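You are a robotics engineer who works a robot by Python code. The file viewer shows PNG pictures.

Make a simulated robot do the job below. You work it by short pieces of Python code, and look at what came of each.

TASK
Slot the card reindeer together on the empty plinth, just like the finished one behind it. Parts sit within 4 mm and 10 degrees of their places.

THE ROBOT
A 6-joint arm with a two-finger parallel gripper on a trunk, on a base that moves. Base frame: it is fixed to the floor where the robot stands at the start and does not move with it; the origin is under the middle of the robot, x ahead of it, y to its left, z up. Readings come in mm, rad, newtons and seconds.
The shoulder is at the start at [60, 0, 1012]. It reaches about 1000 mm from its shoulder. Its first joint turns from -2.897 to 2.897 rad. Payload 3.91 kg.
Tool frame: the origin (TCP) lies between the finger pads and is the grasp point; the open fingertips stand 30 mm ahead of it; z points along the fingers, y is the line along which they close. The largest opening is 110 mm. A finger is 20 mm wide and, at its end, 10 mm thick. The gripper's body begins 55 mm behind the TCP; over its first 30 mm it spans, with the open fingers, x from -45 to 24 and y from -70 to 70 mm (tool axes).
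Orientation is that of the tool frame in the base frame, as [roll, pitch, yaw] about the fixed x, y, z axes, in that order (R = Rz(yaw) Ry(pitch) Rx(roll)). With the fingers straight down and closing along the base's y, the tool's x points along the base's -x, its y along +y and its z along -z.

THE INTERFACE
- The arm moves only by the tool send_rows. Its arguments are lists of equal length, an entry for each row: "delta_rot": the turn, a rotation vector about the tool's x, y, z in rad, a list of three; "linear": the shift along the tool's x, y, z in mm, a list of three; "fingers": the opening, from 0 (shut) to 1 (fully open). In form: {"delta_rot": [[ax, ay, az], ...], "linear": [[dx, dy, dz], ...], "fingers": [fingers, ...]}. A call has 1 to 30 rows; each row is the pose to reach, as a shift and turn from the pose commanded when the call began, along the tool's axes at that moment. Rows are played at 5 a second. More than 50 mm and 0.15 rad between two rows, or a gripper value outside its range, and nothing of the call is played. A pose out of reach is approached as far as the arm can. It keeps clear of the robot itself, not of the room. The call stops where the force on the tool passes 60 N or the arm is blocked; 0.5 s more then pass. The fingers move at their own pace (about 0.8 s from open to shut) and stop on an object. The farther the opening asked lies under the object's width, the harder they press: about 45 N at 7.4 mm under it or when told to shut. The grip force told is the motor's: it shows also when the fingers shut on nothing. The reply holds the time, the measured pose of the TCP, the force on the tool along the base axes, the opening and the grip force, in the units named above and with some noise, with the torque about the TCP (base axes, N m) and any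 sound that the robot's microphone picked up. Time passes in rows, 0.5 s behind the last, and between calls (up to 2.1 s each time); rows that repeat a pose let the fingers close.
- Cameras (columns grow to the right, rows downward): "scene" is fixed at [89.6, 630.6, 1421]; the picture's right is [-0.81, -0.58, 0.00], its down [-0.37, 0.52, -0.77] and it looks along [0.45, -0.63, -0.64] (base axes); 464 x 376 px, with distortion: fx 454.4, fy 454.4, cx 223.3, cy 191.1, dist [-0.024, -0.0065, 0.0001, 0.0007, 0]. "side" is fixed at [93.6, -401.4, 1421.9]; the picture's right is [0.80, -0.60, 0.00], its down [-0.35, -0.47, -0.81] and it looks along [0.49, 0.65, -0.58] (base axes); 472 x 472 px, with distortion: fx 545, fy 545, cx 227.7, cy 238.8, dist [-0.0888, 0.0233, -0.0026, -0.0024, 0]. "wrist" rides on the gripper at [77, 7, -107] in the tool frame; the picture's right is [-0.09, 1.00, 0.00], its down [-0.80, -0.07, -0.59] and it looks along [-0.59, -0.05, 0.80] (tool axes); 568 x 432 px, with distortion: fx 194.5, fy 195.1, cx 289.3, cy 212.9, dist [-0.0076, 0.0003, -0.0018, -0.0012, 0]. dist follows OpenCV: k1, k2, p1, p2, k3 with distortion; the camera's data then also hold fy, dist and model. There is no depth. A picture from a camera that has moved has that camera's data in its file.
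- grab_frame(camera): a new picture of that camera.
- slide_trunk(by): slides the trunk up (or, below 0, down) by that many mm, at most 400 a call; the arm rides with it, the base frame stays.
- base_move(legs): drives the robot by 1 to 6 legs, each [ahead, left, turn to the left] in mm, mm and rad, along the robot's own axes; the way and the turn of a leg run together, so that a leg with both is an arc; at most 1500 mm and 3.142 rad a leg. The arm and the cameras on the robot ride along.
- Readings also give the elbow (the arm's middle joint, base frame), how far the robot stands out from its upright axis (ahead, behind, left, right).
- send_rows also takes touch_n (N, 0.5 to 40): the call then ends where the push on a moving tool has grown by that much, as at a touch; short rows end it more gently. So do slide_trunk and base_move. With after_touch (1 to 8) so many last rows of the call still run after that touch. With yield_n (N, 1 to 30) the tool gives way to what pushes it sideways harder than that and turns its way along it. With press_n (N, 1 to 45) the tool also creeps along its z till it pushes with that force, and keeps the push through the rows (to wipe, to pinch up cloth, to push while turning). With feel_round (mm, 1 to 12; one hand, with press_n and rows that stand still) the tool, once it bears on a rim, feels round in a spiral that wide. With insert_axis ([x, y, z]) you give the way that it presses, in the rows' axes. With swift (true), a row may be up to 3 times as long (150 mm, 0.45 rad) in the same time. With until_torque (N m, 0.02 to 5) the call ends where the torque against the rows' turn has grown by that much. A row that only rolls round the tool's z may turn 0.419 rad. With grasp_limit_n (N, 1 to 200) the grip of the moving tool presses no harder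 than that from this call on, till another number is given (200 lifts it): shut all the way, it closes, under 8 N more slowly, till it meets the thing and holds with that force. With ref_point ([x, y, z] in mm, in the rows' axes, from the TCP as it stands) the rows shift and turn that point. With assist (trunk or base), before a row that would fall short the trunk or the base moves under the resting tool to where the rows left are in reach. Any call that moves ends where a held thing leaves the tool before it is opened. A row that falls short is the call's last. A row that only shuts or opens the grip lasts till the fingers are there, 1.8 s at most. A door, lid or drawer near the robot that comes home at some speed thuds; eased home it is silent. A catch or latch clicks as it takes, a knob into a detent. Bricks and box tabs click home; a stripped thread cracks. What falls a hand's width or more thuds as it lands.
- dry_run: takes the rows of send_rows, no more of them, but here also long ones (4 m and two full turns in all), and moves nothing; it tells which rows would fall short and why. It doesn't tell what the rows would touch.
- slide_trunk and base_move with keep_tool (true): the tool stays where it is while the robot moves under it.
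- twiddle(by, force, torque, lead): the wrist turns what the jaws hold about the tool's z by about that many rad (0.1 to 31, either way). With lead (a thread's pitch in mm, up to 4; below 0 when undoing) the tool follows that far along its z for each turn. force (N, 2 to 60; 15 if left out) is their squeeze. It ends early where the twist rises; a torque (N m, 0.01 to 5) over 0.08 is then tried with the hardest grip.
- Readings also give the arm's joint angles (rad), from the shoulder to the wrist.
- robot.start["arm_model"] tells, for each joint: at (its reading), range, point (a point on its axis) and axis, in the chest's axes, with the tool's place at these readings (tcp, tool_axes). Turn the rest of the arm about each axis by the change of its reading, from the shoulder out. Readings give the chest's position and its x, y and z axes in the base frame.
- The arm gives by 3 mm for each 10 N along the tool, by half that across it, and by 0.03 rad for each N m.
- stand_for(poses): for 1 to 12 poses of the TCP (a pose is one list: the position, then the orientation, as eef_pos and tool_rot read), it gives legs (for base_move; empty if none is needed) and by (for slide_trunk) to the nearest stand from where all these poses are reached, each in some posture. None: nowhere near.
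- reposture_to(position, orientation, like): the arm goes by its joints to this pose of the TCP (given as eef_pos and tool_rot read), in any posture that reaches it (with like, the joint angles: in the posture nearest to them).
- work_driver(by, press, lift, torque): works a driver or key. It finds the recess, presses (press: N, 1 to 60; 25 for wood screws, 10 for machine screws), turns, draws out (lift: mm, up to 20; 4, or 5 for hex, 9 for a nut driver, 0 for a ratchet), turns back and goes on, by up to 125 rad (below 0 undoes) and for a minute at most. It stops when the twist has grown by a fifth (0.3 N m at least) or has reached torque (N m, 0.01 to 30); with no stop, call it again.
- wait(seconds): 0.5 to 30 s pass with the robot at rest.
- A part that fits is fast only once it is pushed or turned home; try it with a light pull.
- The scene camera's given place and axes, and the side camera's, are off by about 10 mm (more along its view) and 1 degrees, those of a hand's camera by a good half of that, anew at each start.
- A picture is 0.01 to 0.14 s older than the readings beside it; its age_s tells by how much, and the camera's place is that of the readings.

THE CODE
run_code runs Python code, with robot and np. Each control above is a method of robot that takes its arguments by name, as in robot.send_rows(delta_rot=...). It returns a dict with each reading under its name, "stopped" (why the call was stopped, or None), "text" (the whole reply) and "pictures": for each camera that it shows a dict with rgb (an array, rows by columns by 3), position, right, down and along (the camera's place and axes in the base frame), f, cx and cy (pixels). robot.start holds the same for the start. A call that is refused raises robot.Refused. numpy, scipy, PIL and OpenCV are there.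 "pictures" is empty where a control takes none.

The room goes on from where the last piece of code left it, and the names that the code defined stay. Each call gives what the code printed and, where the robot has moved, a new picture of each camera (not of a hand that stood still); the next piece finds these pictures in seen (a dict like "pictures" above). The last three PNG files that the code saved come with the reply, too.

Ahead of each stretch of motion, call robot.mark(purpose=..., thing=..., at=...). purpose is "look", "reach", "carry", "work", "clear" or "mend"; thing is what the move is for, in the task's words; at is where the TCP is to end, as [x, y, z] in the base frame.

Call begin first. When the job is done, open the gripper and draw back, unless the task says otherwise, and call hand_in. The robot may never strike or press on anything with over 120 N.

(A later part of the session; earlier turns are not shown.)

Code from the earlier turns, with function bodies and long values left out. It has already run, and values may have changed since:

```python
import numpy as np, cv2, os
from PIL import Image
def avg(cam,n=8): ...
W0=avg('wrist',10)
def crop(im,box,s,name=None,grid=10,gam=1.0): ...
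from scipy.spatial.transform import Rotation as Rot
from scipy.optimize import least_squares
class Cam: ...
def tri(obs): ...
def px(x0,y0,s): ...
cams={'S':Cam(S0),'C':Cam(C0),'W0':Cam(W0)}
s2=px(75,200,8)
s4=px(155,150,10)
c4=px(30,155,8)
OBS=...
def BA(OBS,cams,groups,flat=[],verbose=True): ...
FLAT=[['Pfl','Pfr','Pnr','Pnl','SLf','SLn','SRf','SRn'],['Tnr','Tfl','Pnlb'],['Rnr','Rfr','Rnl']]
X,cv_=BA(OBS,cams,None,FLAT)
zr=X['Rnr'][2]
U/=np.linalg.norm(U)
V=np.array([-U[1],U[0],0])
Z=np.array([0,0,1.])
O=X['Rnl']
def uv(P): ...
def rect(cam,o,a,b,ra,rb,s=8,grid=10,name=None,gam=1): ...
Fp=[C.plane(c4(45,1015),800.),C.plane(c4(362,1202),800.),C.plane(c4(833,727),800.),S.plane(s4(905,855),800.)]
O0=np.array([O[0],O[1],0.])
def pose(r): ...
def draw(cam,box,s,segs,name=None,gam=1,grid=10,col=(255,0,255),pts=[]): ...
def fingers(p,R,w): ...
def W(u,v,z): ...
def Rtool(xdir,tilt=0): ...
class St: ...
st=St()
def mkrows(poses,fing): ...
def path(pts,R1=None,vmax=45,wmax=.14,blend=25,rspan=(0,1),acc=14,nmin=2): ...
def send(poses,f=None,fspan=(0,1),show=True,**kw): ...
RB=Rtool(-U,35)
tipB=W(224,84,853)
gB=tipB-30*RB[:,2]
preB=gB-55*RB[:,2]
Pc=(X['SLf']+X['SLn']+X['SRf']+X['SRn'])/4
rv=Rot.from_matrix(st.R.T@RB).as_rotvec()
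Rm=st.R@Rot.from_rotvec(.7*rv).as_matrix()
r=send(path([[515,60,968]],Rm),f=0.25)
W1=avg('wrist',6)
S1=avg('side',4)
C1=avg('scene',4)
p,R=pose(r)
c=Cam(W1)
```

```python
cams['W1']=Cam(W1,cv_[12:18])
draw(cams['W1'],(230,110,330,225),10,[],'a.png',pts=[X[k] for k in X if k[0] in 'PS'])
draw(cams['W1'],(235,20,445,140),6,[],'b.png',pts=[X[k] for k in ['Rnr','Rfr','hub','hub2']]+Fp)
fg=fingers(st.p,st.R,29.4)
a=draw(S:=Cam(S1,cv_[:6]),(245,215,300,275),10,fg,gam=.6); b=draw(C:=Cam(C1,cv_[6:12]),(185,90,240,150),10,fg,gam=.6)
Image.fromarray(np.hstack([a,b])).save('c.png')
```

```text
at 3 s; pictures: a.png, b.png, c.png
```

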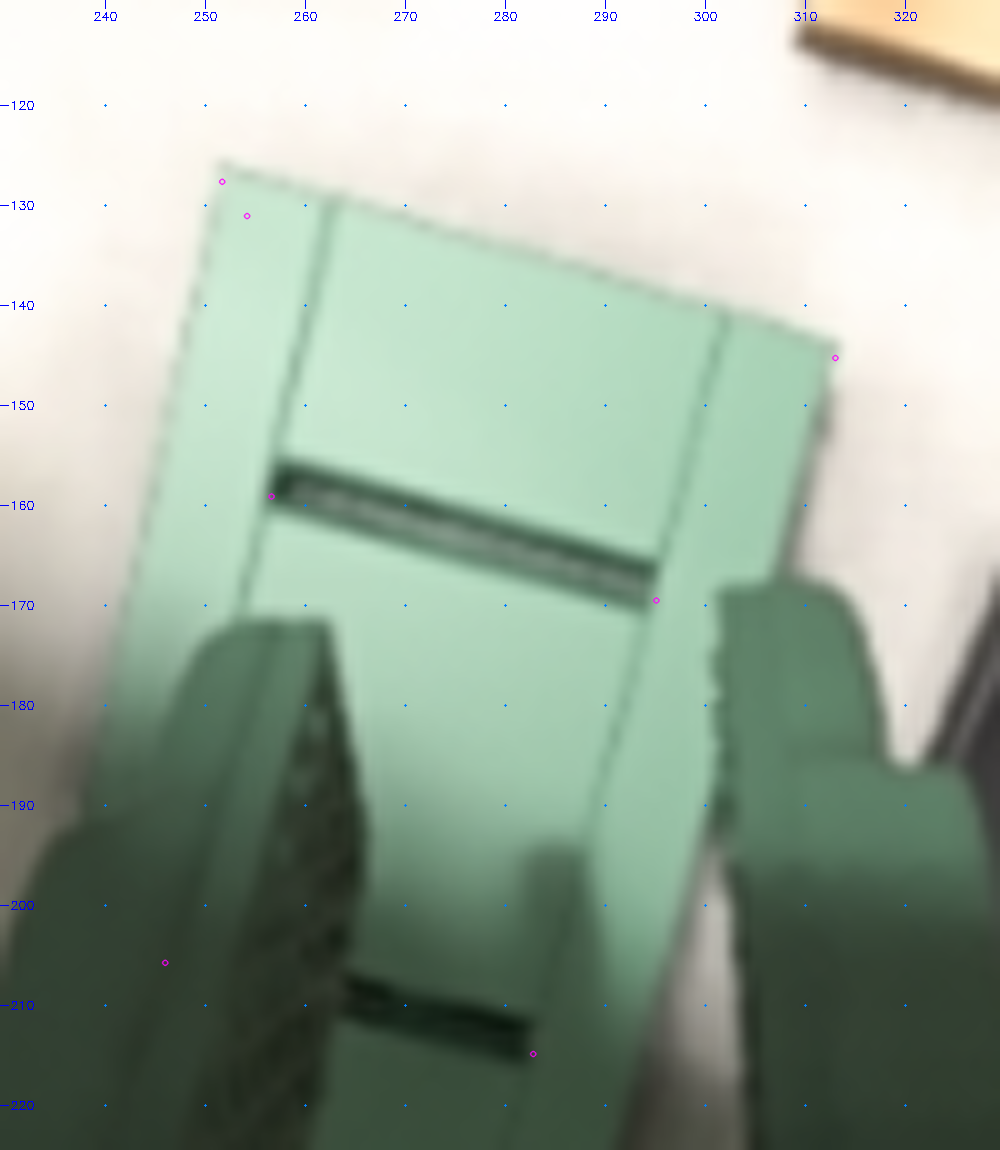

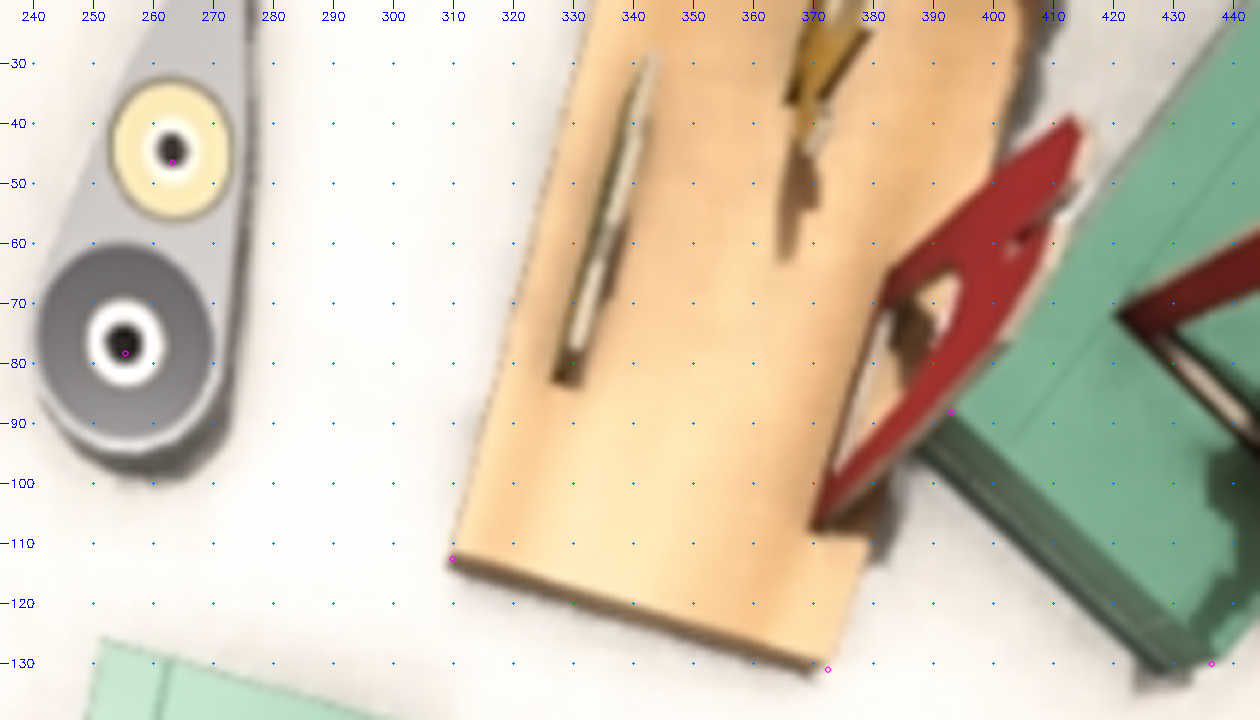

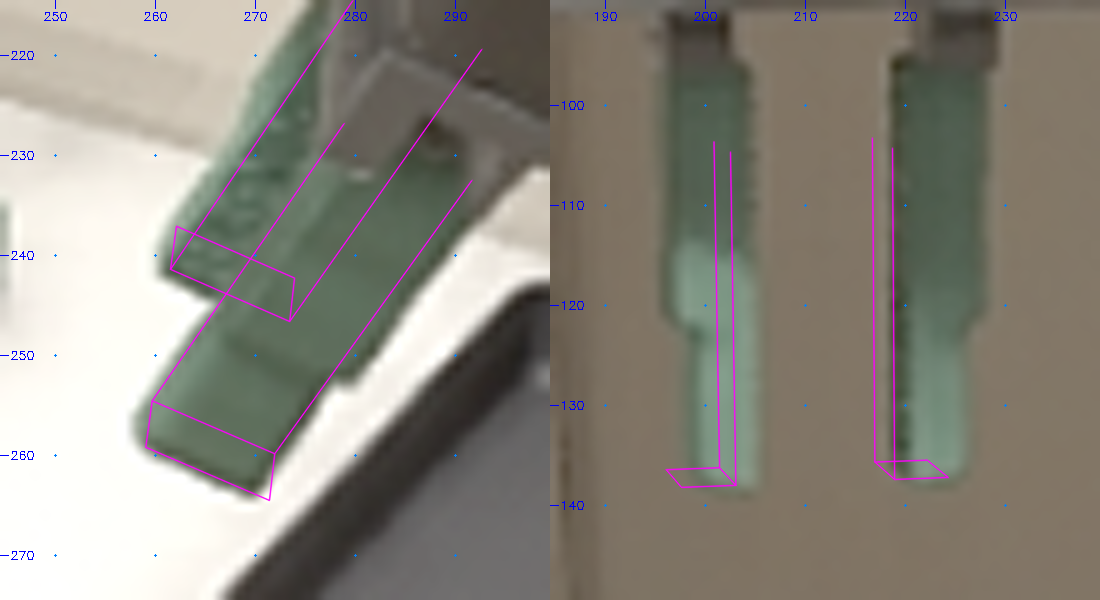

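```python
tN=np.array([76.9,7.3,-107.7]); RN=np.array([[-0.0887,-0.802,-0.5907],[0.9961,-0.0715,-0.0524],[0,-0.593,0.8052]]); u_,_,vt_=np.linalg.svd(RN); RN=u_@vt_
VIEW={}
def addview(name,pic,r,cmd=None):
    c=Cam(pic); p,R=pose(r); Rc=c.R0@RN.T; pc=c.pos0-Rc@tN
    ps=[p,pc]; Rs=[R,Rc]
    if cmd is not None: ps.append(cmd[0]); Rs.append(cmd[1])
    pm=np.mean(ps,0); Rm=Rot.from_matrix(np.array(Rs)).mean().as_matrix()
    VIEW[name]=dict(p0=pm,R0=Rm,p=pm,R=Rm,w=r['width']); cams[name]=c; place(name,MOUNT)
    print(name,'pos',pm,'dev',[q-pm for q in ps],'rot',[np.degrees(Rot.from_matrix(q@Rm.T).as_rotvec()) for q in Rs])
    return c
def place(name,m):
    v=VIEW[name]; c=cams[name]; c.pos=v['p']+v['R']@(tN+m[:3]); c.R=v['R']@RN@Rot.from_rotvec(m[3:6]).as_matrix()
MOUNT=np.zeros(6)
addview('W0',W0,robot.start); addview('W1',W1,st.last,(st.p,st.R))
w3=px(230,110,10); w4=px(235,20,6)
for k,q in {'Pnl':w3(218,159),'Pfl':w3(841,344),'SLn':w3(272,481),'SLf':w3(653,588),'SRf':w3(528,1042),'hub':w4(124,343),'hub2':w4(172,150),'Rnr':w4(451,551),'Rfr':w4(826,664),'Tnr':(184.5,221)}.items(): OBS[k]['W1']=q
# (view of the tool pose, camera, x sign, finger sign, pixel)
FOBS=[('W0','W0',1,-1,(208.4,175.7)),('W0','W0',-1,-1,(215.4,196.7)),('W0','W0',1,1,(358.8,164.1)),('W0','W0',-1,1,(355.6,186.7)),
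('W1','W1',1,-1,(262.4,171.7)),('W1','W1',-1,-1,(266.2,192.7)),('W1','W1',1,1,(301.5,168.5)),
('W0','S',1,1,(355.0,315.2)),('W0','S',-1,1,(367.3,307.3)),('W0','S',1,-1,(440.8,379.2)),('W0','C',-1,-1,(316.5,46)),
('W1','S',1,1,(260.4,241.8)),('W1','C',1,1,(205.5,138.5)),('W1','C',-1,-1,(218.8,137))]
def BA2(verbose=True):
    global MOUNT,X,FG
    keys=list(OBS); vs=list(VIEW); nv=len(vs)
    X0=np.array([X[k] if k in X else tri([(cams[c],q) for c,q in OBS[k].items()]) for k in keys])
    def res(v):
        cams['S'].set(v[:6]); cams['C'].set(v[6:12]); r=[]
        for i,n in enumerate(vs):
            d=v[21+6*i:27+6*i]; w=VIEW[n]; w['p']=w['p0']+d[:3]; w['R']=Rot.from_rotvec(d[3:]).as_matrix()@w['R0']; place(n,v[12:18]); r+=list(d[:3]/.6)+list(d[3:]/.002)
        Xs=v[21+6*nv:].reshape(-1,3)
        for c in cams:
            idx=[i for i,k in enumerate(keys) if c in OBS[k]]
            if idx: r+=list(((cams[c].proj(Xs[idx])-np.array([OBS[keys[i]][c] for i in idx]))/.35).ravel())
        for n,c,sx,sy,q in FOBS:
            w=VIEW[n]; r+=list((cams[c].proj(w['p']+w['R']@np.array([sx*(10+v[20]),sy*(w['w']+v[18])/2,30+v[19]]))-q)/.5)
        r+=[(v[18]-2)/2,v[19]/1.,v[20]/.7]
        for g,(sp,sr) in enumerate([(7,.012),(7,.012),(3.5,.007)]): r+=list(v[6*g:6*g+3]/sp)+list(v[6*g+3:6*g+6]/sr)
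        for f in FLAT:
            z=np.array([Xs[keys.index(k),2] for k in f]); r+=list((z-z.mean())/.1)
        return np.array(r)
    s=least_squares(res,np.r_[cams['S'].c,cams['C'].c,MOUNT,np.zeros(3+6*nv),X0.ravel()],loss='soft_l1',x_scale='jac'); res(s.x); v=s.x
    MOUNT=v[12:18].copy(); X=dict(zip(keys,v[21+6*nv:].reshape(-1,3))); FG=v[18:21]
    sd=np.sqrt(np.diag(np.linalg.inv(s.jac.T@s.jac)))
    for g in range(3): print('SCW'[g],v[6*g:6*g+3],np.degrees(v[6*g+3:6*g+6]),'sd',sd[6*g:6*g+3])
    print('finger',FG,'cost',s.cost,len(s.fun))
    for i,n in enumerate(vs): print(n,v[21+6*i:24+6*i],np.degrees(v[24+6*i:27+6*i]))
    if verbose:
        for i,k in enumerate(keys): print(k,X[k],uv(X[k]),'sd',sd[21+6*nv+3*i:24+6*nv+3*i],' '.join(c+str(np.round(cams[c].proj(X[k])-q,1)) for c,q in OBS[k].items()))
        for n,c,sx,sy,q in FOBS:
            w=VIEW[n]; print(n,c,cams[c].proj(w['p']+w['R']@np.array([sx*(10+v[20]),sy*(w['w']+v[18])/2,30+v[19]]))-q,end='; ')
BA2()
```

```text
W0 pos [ 461.92 -199.24 1039.42] dev [array([ 0.08,  0.64, -0.62]), array([-0.08, -0.64,  0.62])] rot [array([-0.  ,  0.04,  0.  ]), array([ 0.  , -0.04, -0.  ])]
W1 pos [515.28  59.65 967.72] dev [array([-0.18, -0.85, -0.32]), array([0.46, 0.5 , 0.03]), array([-0.28,  0.35,  0.28])] rot [array([0.01, 0.01, 0.02]), array([ 0.02,  0.02, -0.  ]), array([-0.03, -0.03, -0.01])]
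S [-5.61  1.71 -1.5 ] [-0.47  0.09 -0.05] sd [2.42 2.32 2.53]
C [-1.25 -7.23 15.2 ] [-1.82  0.48 -0.31] sd [3.53 3.38 3.57]
W [-7.93  4.82  2.39] [-0.09 -0.37 -0.5 ] sd [0.63 0.48 1.12]
finger [ 2.37 -0.01 -0.69] cost 27.925280629712496 191
W0 [ 0.03 -0.08 -0.07] [-0.04  0.02 -0.05]
W1 [-0.04  0.12  0.08] [-0.01 -0.03  0.06]
Pfl [508.71 134.14 801.01] [329.39  18.96 801.01] sd [0.88 1.06 1.45] S[0.1 0. ] C[-0.2 -0. ] W0[0.2 0.1] W1[-0.3 -0. ]
Pfr [574.89  -0.5  801.02] [479.42  17.85 801.02] sd [1.   0.85 1.45] S[-0.1  0. ] C[0.2 0.3] W0[-0.   0.5]
Pnr [493.42 -40.37 801.02] [478.57 -72.85 801.02] sd [0.84 0.75 1.45] S[ 0.2 -0.1] C[0.1 0.4] W0[-0.  -0.1]
Pnl [427.58  94.26 801.02] [328.72 -71.44 801.02] sd [0.88 0.97 1.45] S[-0.2 -0.4] C[0.1 0.1] W0[-0.1 -0.3] W1[0.2 0.4]
Pnlb [428.    94.36 778.71] [328.82 -71.01 778.71] sd [0.92 1.08 1.56] S[-0.1  0.2] C[-0.3  0.2] W0[-0.1 -0. ]
SLf [511.44  91.36 801.01] [368.86   2.25 801.01] sd [0.82 0.94 1.45] S[0.2 0.2] C[ 0.1 -0.1] W0[0.2 0. ] W1[ 0.1 -0.1]
SLn [459.95  65.92 801.01] [368.56 -55.18 801.01] sd [0.81 0.88 1.45] S[-0.2 -0. ] C[-0.1 -0.2] W0[-0.   0.2] W1[-0.2 -0.1]
SRf [541.97  28.21 801.02] [439.     1.27 801.02] sd [0.82 0.82 1.45] S[0.1 0.2] C[0.  0.1] W0[ 0. -0.] W1[ 0.1 -0. ]
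SRn [490.72   2.68 801.01] [438.87 -55.99 801.01] sd [0.82 0.8  1.45] S[-0.1 -0.1] C[-0.1 -0.1] W0[-0.1 -0.1]
Tnr [432.6  -91.17 778.68] [ 496.77 -149.99  778.68] sd [0.89 0.76 1.56] S[ 0.1 -0.1] C[-0.2 -0.1] W0[ 0.2 -0.4] W1[-0.1  0.8]
Rnr [475.26 164.62 794.56] [287.16   2.71 794.56] sd [0.9  1.14 1.55] S[0. 0.] C[ 0.2 -0. ] W0[-0.1  0. ] W1[ 0.1 -0.1]
Rfr [560.71 207.07 794.56] [287.47  98.12 794.56] sd [1.03 1.33 1.56] S[ 0.1 -0.1] W0[-0.1 -0.4] W1[ 0.1 -0. ]
Rnl [349.87 415.19 794.56] [  6.97   2.8  794.56] sd [1.48 2.04 1.56] S[-0.1  0. ] C[-0.  -0.1]
hub [390.19 146.77 795.07] [265.03 -81.35 795.07] sd [0.97 1.13 1.52] S[-0.1  0.1] C[0.3 0. ] W0[0.  0.3] W1[ 0.  -0.1]
hub2 [373.88 183.36 794.97] [225.01 -79.55 794.97] sd [1.08 1.25 1.58] S[ 0.1 -0.2] C[0.2 0.2] W1[0. 0.]
Tfl [564.59 533.62 778.69] [ -2.77 247.82 778.69] sd [1.99 2.54 1.56] S[-0.4  0.6] C[-0.2 -0.3]
antF [611.17 286.61 966.74] [238.95 178.86 966.74] sd [1.38 1.64 1.61] S[ 0.2 -0.3] C[0.2 0.3]
antN [559.29 282.48 965.79] [219.41 130.62 965.79] sd [1.25 1.55 1.43] S[ 0. -0.] C[0. 0.]
W0 W0 [-0.05 -0.11]; W0 W0 [ 0.51 -0.21]; W0 W0 [-0.3   0.11]; W0 W0 [-0.06  0.11]; W1 W1 [-0.12 -0.19]; W1 W1 [-0.03  0.33]; W1 W1 [0.01 0.04]; W0 S [ 0.06 -0.36]; W0 S [-0.71  0.38]; W0 S [-0.05  0.24]; W0 C [-0.4  -0.48]; W1 S [0.08 0.04]; W1 C [-0.77 -0.02]; W1 C [ 0.08 -0.78];
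at 3 s; pictures: none, as the robot has not moved
```

```python
S,C=cams['S'],cams['C']
def frames():
    global U,V,O,O0,zr
    zr=X['Rnr'][2]; U=X['Rnr']-X['Rnl']; U[2]=0; U/=np.linalg.norm(U); V=np.array([-U[1],U[0],0]); O=X['Rnr']-280*U; O0=O*[1,1,0]
    print(U,np.degrees(np.arctan2(U[1],U[0])),O)
frames()
for n,pts in {'legA':[s2(203,337),s2(400,400)],'legB':[s2(940,473),s2(1160,543)],'body':[s2(385,300),s2(722,402)],'ant':[s2(684,497),s2(775,523)],'ear':[s2(320,492),s2(512,545)],'sad':[s2(722,627),s2(958,702)]}.items():
    print(n,'S',[uv(S.plane(p,zr)) for p in pts])
print('legB W1',uv(cams['W1'].plane(w4(810,532),zr)),uv(cams['W1'].plane(w4(878,300),zr)))
print('nose',uv(tri([(S,s4(780,490)),(cams['W1'],(488,81))])), 'ant',uv(X['antN']),uv(X['antF']))
a=rect(S,O0+78.5*V,U,Z,(180,270),(780,890),s=6); b=rect(cams['W1'],O0+78.5*V,U,Z,(180,270),(780,890),s=6)
Image.fromarray(np.hstack([a,b])).save('a.png')
```

```text
[ 0.45 -0.89  0.  ] -63.4152098756717 [349.96 415.02 794.56]
legA S [array([ 10.6 ,  46.97, 794.56]), array([ 68.1 ,  47.92, 794.56])]
legB S [array([196.42,  81.63, 794.56]), array([253.79,  81.82, 794.56])]
body S [array([ 41.17,  79.6 , 794.56]), array([136.83,  81.91, 794.56])]
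ant S [array([148.2 ,  47.18, 794.56]), array([171.91,  48.51, 794.56])]
ear S [array([ 72.06,  10.54, 794.56]), array([122.69,  14.58, 794.56])]
sad S [array([180.61,  11.72, 794.56]), array([239.75,  13.46, 794.56])]
legB W1 [253.5   81.68 794.56] [202.71  80.84 794.56]
nose [250.05 140.73 908.06] ant [212.21 127.88 965.79] [231.73 176.13 966.74]
at 3 s; pictures: a.png
```

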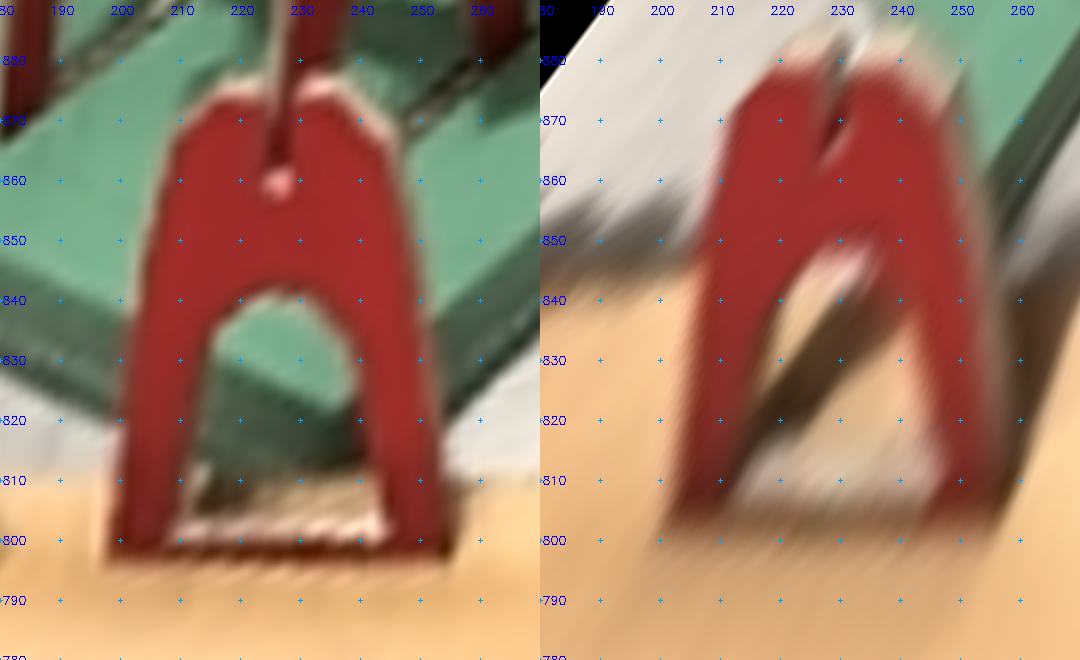

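```python
RB=Rtool(-U,35); tipB=W(221,82.3,853); gB=tipB-30*RB[:,2]; preB=gB-50*RB[:,2]
robot.mark(purpose='reach',thing='leg piece of the card reindeer',at=gB.tolist())
r=send(path([gB-100*RB[:,2],preB],RB,rspan=(0,.7),vmax=35,blend=40),f=0.2)
W2=avg('wrist',6); S2=avg('side',4); C2=avg('scene',4)
addview('W2',W2,r,(st.p,st.R))
draw(cams['W2'],(200,70,380,240),6,[[W(196,82.3,zr),W(254,82.3,zr)],[W(205,82.3,872),W(245,82.3,872)]],'a.png',pts=[X[k] for k in X])
```

```text
8 rows; stopped: None | cmd [542.99 213.18 918.53] meas-cmd [-0.99  1.12  0.57] rot err deg [-0.02  0.18 -0.04] F [0.3, -0.4, 0.9] T [0.0, 0.02, 0.0] w 22.1 g 0.0
    joint angles: [-0.295, 0.808, 0.0, 1.288, 0.642, 1.239, 1.124] | joints allow a turn about the tool's z of: [1.745, -4.014] | trunk travel left (down, up): [-427.0, 113.0]
W2 pos [542.61 213.72 918.81] dev [array([-0.61,  0.58,  0.29]), array([ 0.22, -0.03, -0.02]), array([ 0.39, -0.54, -0.27])] rot [array([-0.01,  0.08, -0.07]), array([-0.01,  0.03,  0.11]), array([ 0.01, -0.1 , -0.03])]
at 6 s; pictures: scene, wrist, side, a.png
```

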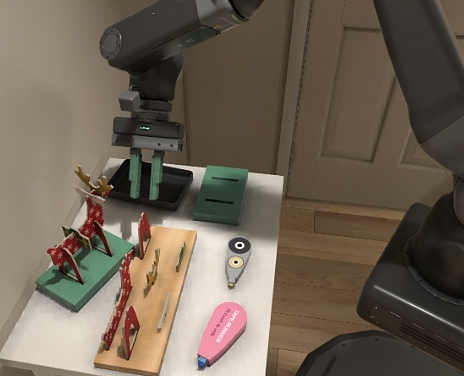

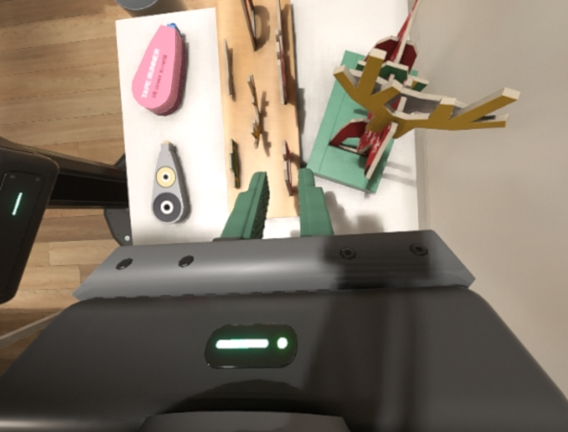

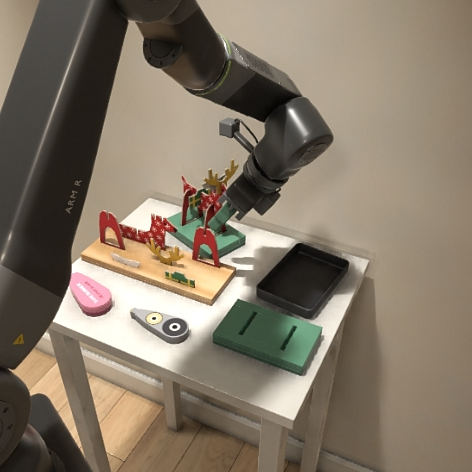

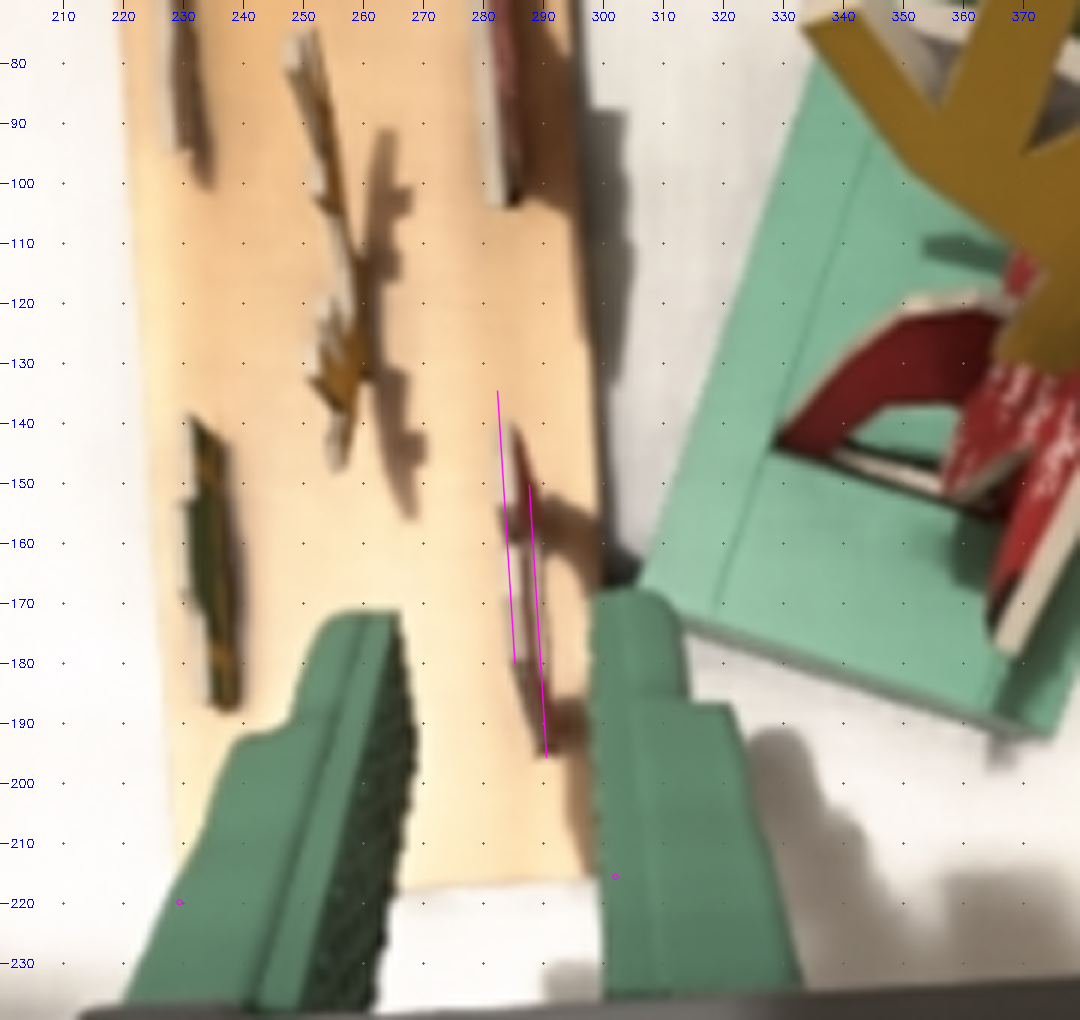

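```python
c=cams['W2']
a=rect(c,O0+zr*Z,U,V,(170,290),(60,105),s=9,grid=10); b=rect(c,O0+872*Z,U,V,(170,290),(60,105),s=9,grid=10)
Image.fromarray(np.vstack([a,b])).save('a.png')
draw(c,(115,0,320,230),5,[],'b.png',pts=[X[k] for k in X],gam=1.3)
draw(c,(300,30,530,210),5,[],'c.png',pts=[X[k] for k in X])
```

```text
at 6 s; pictures: a.png, b.png, c.png
```

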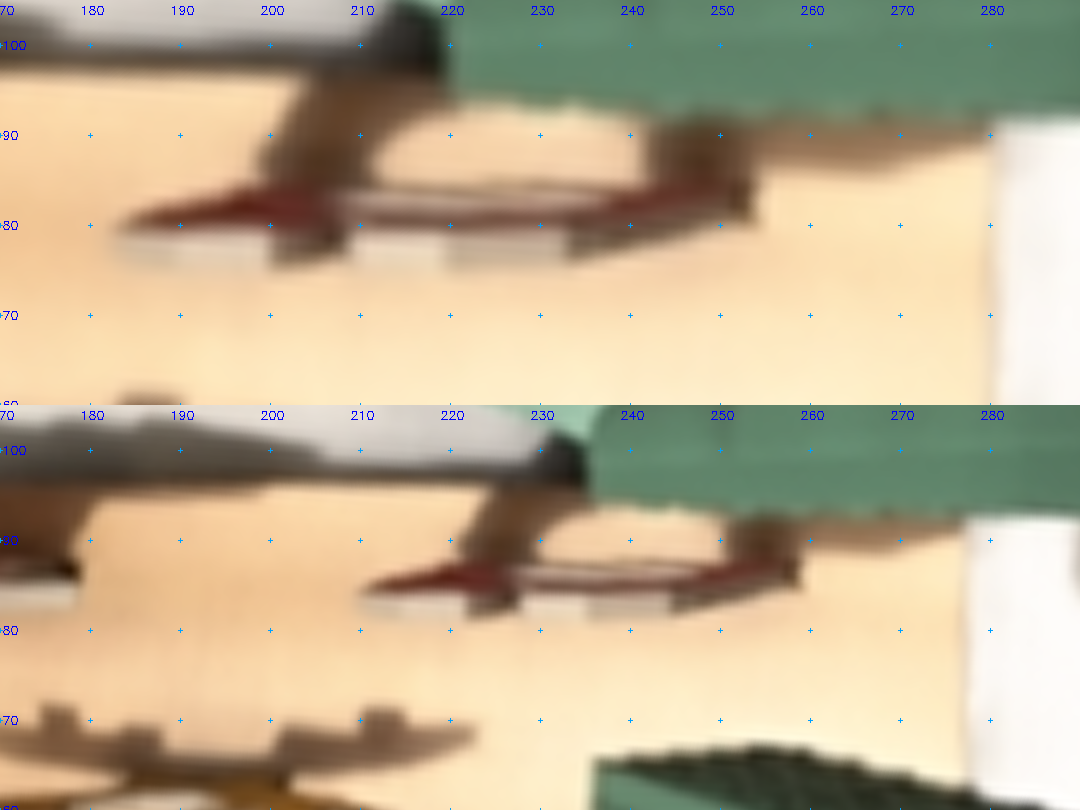

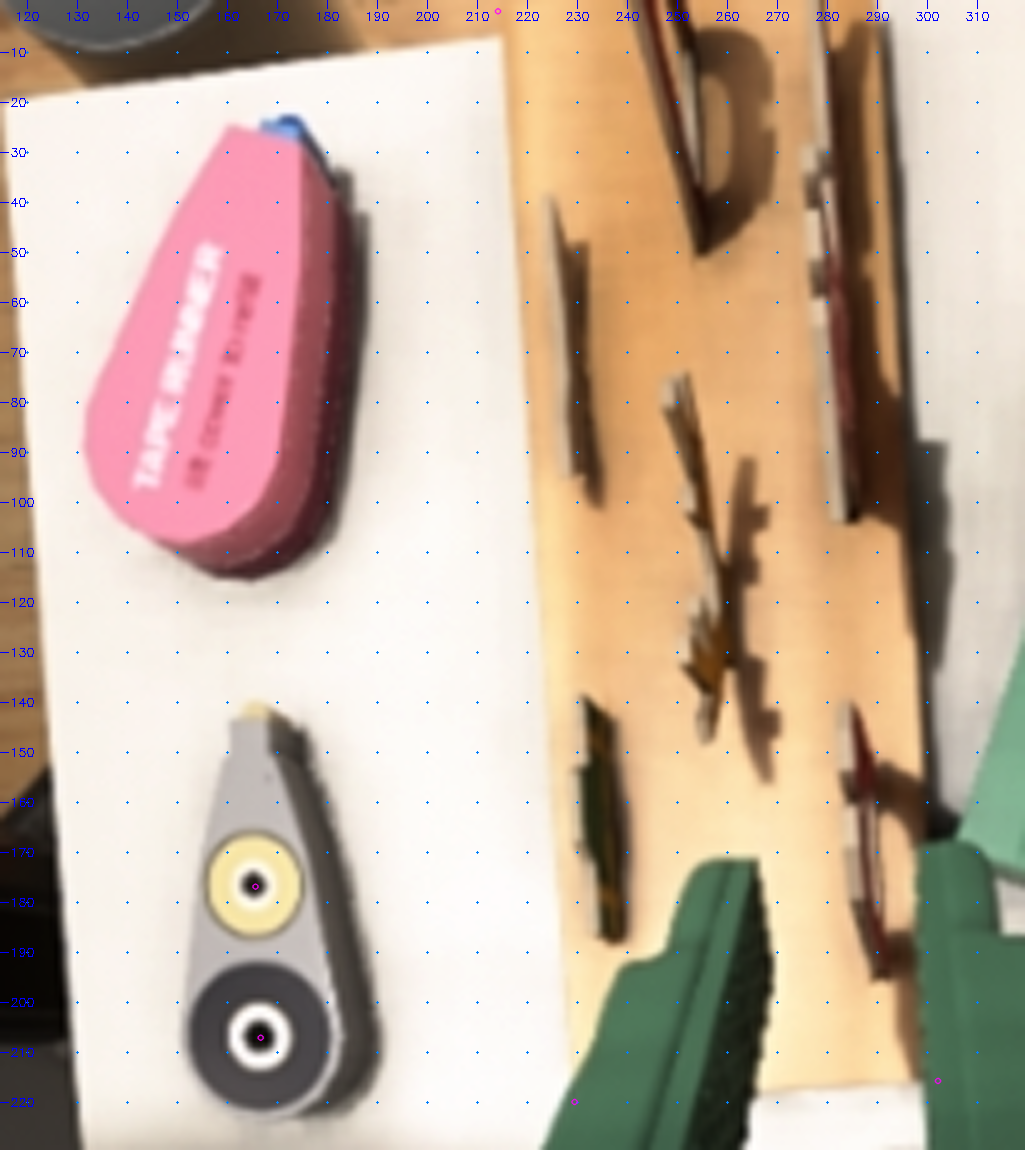

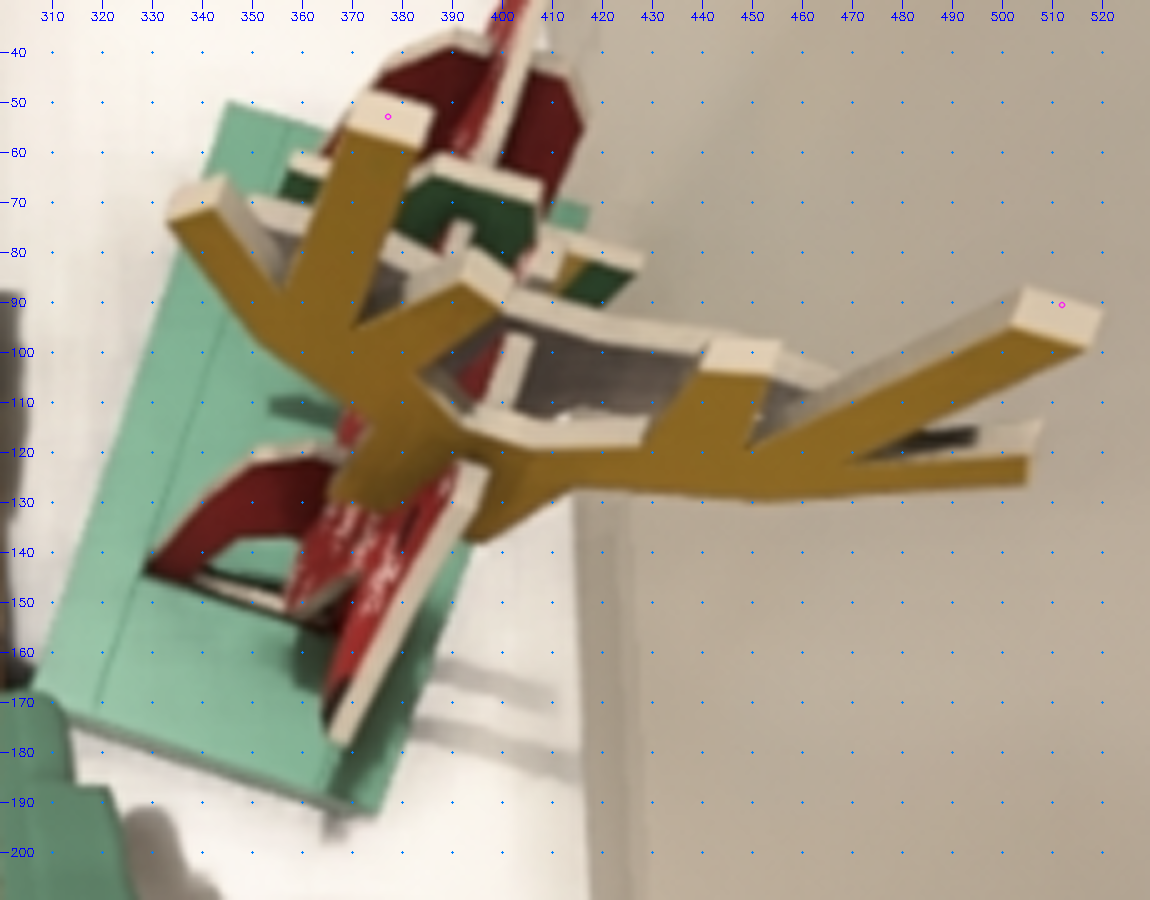

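```python
w5=px(115,0,5); w6=px(300,30,5)
OBS['hub']['W2']=w5(260,1036); OBS['hub2']['W2']=w5(253.5,884); OBS['antN']['W2']=w6(391,119); OBS['antF']['W2']=w6(1056,318)
OBS['Fnl']={'C':c4(362,1202),'W2':w6(229,100)}
OBS['Ffr']={'S':s4(905,855),'W2':w6(378,812),'W1':w4(1208,660)}
OBS['nose']={'S':s4(782,487),'W2':w6(340,735)}
FLAT[0]+=['Fnl','Ffr']
FOBS+=[('W2','W2',1,-1,(265.5,171.3)),('W2','W2',-1,-1,(269,192.6)),('W2','W2',1,1,(298,168.7))]
BA2(); print(); frames()
c=cams['W2']
a=rect(c,O0+zr*Z,U,V,(190,270),(70,95),s=14,grid=5); b=rect(c,O0+872*Z,U,V,(190,270),(70,95),s=14,grid=5)
d=rect(S,O0+81*V,U,Z,(190,270),(835,880),s=14,grid=5)
Image.fromarray(np.vstack([a,b,d])).save('a.png')
```

```text
S [-5.72  1.27 -0.63] [-0.49  0.13 -0.02] sd [2.11 2.08 2.02]
C [-0.63 -7.1  15.5 ] [-1.78  0.43 -0.23] sd [3.16 3.27 2.59]
W [-7.66  4.85  2.35] [-0.21 -0.36 -0.51] sd [0.56 0.4  1.07]
finger [ 2.33 -0.19 -0.72] cost 36.01851238041628 227
W0 [ 0.03 -0.    0.01] [-0.06  0.06 -0.08]
W1 [-0.01  0.02  0.46] [ 0.07 -0.06  0.04]
W2 [-0.03  0.02 -0.47] [-0.11  0.    0.05]
Pfl [509.09 133.93 801.43] [322.59  16.51 801.43] sd [0.7  0.79 1.39] S[ 0.1 -0. ] C[-0.2 -0. ] W0[0.2 0.1] W1[-0.4 -0. ]
Pfr [575.11  -0.65 801.44] [472.48  15.33 801.44] sd [0.88 0.73 1.39] S[-0.1 -0. ] C[0.2 0.3] W0[-0.   0.4]
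Pnr [493.72 -40.44 801.44] [471.64 -75.27 801.44] sd [0.77 0.67 1.39] S[ 0.3 -0.2] C[0.1 0.4] W0[-0.  -0.1]
Pnl [428.01  94.09 801.44] [321.92 -73.82 801.44] sd [0.72 0.74 1.39] S[-0.2 -0.4] C[0.1 0. ] W0[-0.1 -0.3] W1[0.1 0.4]
Pnlb [428.46  94.22 779.04] [322.01 -73.36 779.04] sd [0.76 0.85 1.49] S[-0.1  0.2] C[-0.3  0.1] W0[-0.1 -0. ]
SLf [511.83  91.18 801.43] [362.03  -0.17 801.43] sd [0.67 0.71 1.39] S[0.3 0.1] C[ 0.1 -0.1] W0[0.2 0. ] W1[ 0.1 -0.1]
SLn [460.34  65.76 801.43] [361.73 -57.59 801.43] sd [0.67 0.68 1.39] S[-0.1 -0.1] C[-0.1 -0.2] W0[0.  0.2] W1[-0.2 -0.1]
SRf [542.33  28.05 801.45] [432.14  -1.14 801.45] sd [0.7  0.66 1.39] S[0.2 0.1] C[0.  0.1] W0[-0. -0.] W1[ 0.1 -0.1]
SRn [491.03   2.57 801.44] [431.97 -58.42 801.44] sd [0.73 0.68 1.39] S[-0.  -0.1] C[-0.1 -0.1] W0[-0.1 -0.1]
Tnr [432.91 -91.15 779.01] [ 489.78 -152.34  779.01] sd [0.84 0.71 1.49] S[ 0.1 -0.1] C[-0.1 -0.1] W0[ 0.3 -0.5] W1[-0.1  0.7]
Rnr [475.73 164.49 794.8 ] [280.32   0.36 794.8 ] sd [0.7  0.82 1.47] S[ 0. -0.] C[0.2 0. ] W0[-0.1  0.1] W1[ 0.1 -0.1]
Rfr [561.25 207.02 794.8 ] [280.56  95.87 794.8 ] sd [0.8  0.97 1.48] S[ 0.1 -0.2] W0[-0.2 -0.3] W1[ 0.1 -0. ]
Rnl [350.51 414.9  794.8 ] [  0.35   0.44 794.8 ] sd [1.14 1.42 1.48] S[-0.2  0. ] C[-0.1 -0.1]
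hub [390.66 146.58 795.39] [258.28 -83.73 795.39] sd [0.76 0.79 1.43] S[-0.1  0.1] C[ 0.3 -0. ] W0[0.1 0.3] W1[-0.  -0.1] W2[ 0.1 -0. ]
hub2 [374.32 183.16 795.43] [218.24 -81.98 795.43] sd [0.83 0.86 1.48] S[ 0.  -0.2] C[0.3 0.1] W1[-0.1 -0. ] W2[0.2 0.1]
Tfl [565.37 533.23 779.02] [ -9.31 245.54 779.02] sd [1.53 1.85 1.49] S[-0.5  0.5] C[-0.2 -0.3]
antF [610.99 285.59 966.48] [232.56 175.52 966.48] sd [1.14 1.42 1.63] S[0.1 0. ] C[0.7 0.6] W2[ 0.1 -0. ]
antN [559.52 281.89 966.03] [212.83 127.82 966.03] sd [0.68 1.   1.29] S[-0.1 -0. ] C[0.1 0. ] W2[0. 0.]
Fnl [530.59 410.38 801.45] [ 84.99 159.46 801.45] sd [0.96 1.5  1.39] C[-0.4  0.2] W2[-0.2  0.2]
Ffr [630.73 268.08 801.44] [257.05 185.33 801.44] sd [0.93 1.03 1.39] S[0.1 0.1] W2[-0.4 -0.1] W1[1.1 0.2]
nose [588.71 252.7  909.12] [252.   140.87 909.12] sd [0.72 0.9  1.63] S[ 0.4 -0. ] W2[-0.1 -0.1]
W0 W0 [-0.07 -0.12]; W0 W0 [ 0.47 -0.31]; W0 W0 [-0.37  0.14]; W0 W0 [-0.14  0.05]; W1 W1 [-0.14 -0.19]; W1 W1 [-0.06  0.24]; W1 W1 [-0.06  0.05]; W0 S [ 0.01 -0.3 ]; W0 S [-0.79  0.46]; W0 S [0.01 0.38]; W0 C [-0.43 -0.51]; W1 S [-0.05 -0.12]; W1 C [-0.78 -0.1 ]; W1 C [ 0.07 -0.83]; W2 W2 [ 0.   -0.04]; W2 W2 [0.15 0.14]; W2 W2 [0.14 0.1 ]; 
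[ 0.45 -0.89  0.  ] -63.43232457662682 [350.5  414.93 794.8 ]
at 6 s; pictures: a.png
```

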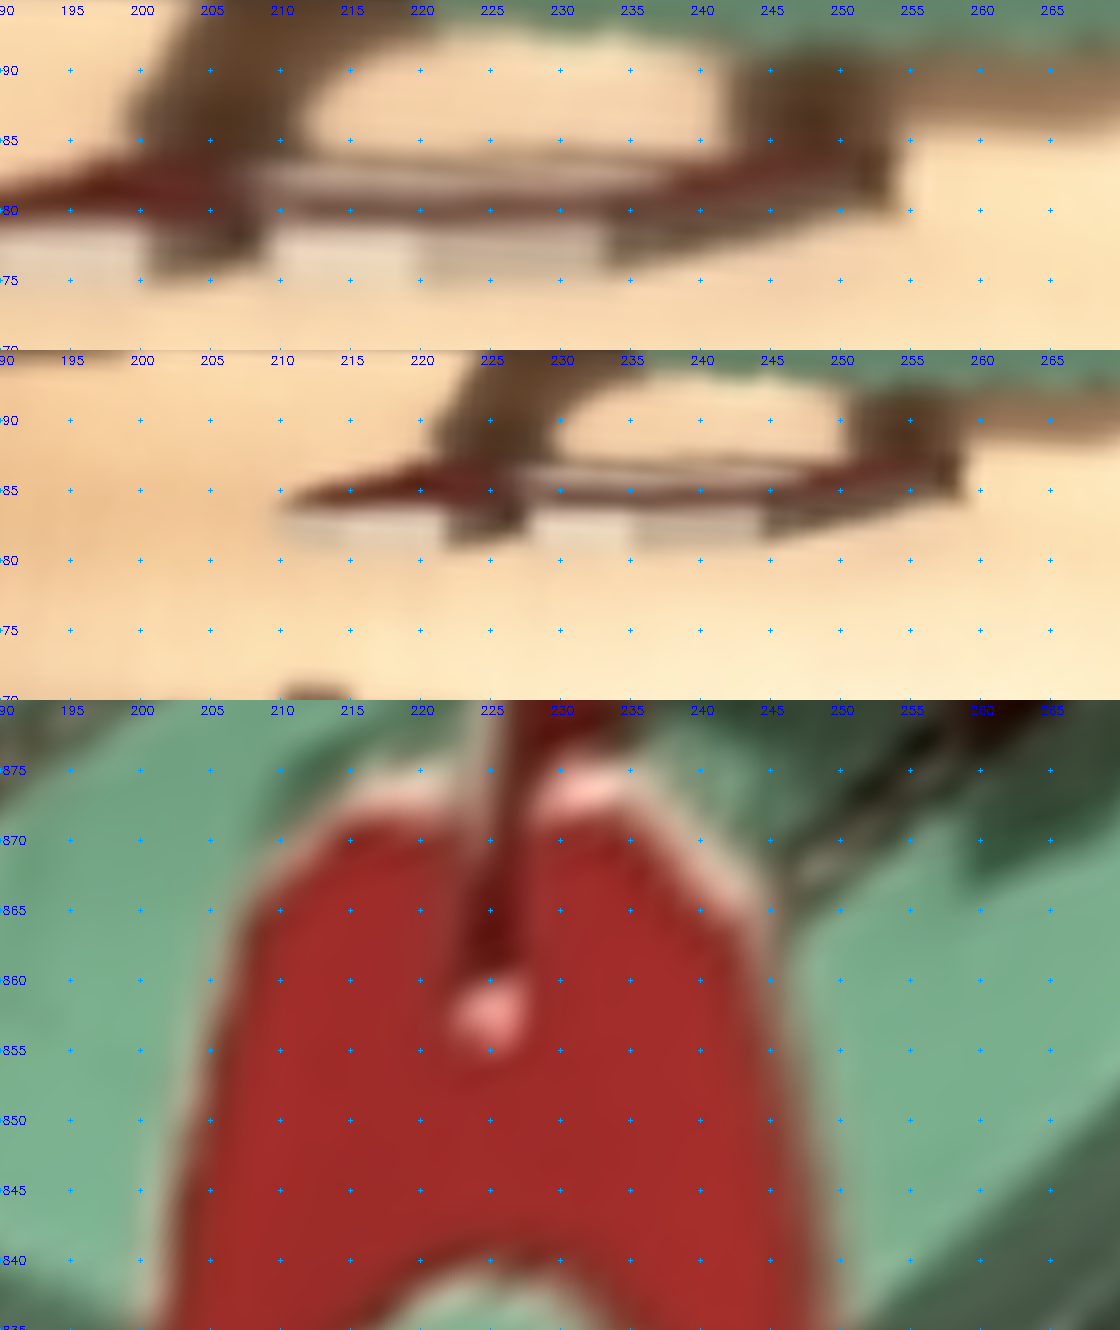

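```python
RB=Rtool(-U,35); tipB=W(221,82.3,853.5); gB=tipB-30*RB[:,2]
robot.mark(purpose='reach',thing='leg piece of the card reindeer',at=gB.tolist())
ps=path([gB],RB,vmax=16,acc=7)
r=send(ps+[ps[-1]]*2,f=list(np.linspace(.2,.13,len(ps)))+[0,0])
W3=avg('wrist',6); S3=avg('side',4); C3=avg('scene',4)
addview('W3',W3,r,(st.p,st.R))
crop(W3['rgb'],(220,110,350,240),8,'a.png')
crop(S3['rgb'],(170,160,270,280),8,'b.png',gam=.7)
```

```text
8 rows; stopped: None | cmd [530.65 238.68 878.07] meas-cmd [ 0.05 -0.98  0.93] rot err deg [ 0.05  0.05 -0.07] F [0.4, 0.2, -0.8] T [0.02, -0.01, 0.01] w 2.4 g 45.2
    mean force: [0.71, -0.17, 0.45] | joint angles: [-0.342, 0.866, 0.0, 1.323, 0.681, 1.141, 1.096] | joints allow a turn about the tool's z of: [1.92, -4.014] | trunk travel left (down, up): [-427.0, 113.0]
W3 pos [530.41 238.08 878.18] dev [array([ 0.29, -0.38,  0.82]), array([-0.54, -0.21, -0.72]), array([ 0.24,  0.6 , -0.11])] rot [array([-0.  ,  0.03, -0.05]), array([ 0.05, -0.  ,  0.04]), array([-0.05, -0.03,  0.01])]
at 8 s; pictures: scene, wrist, side, a.png, b.png
```

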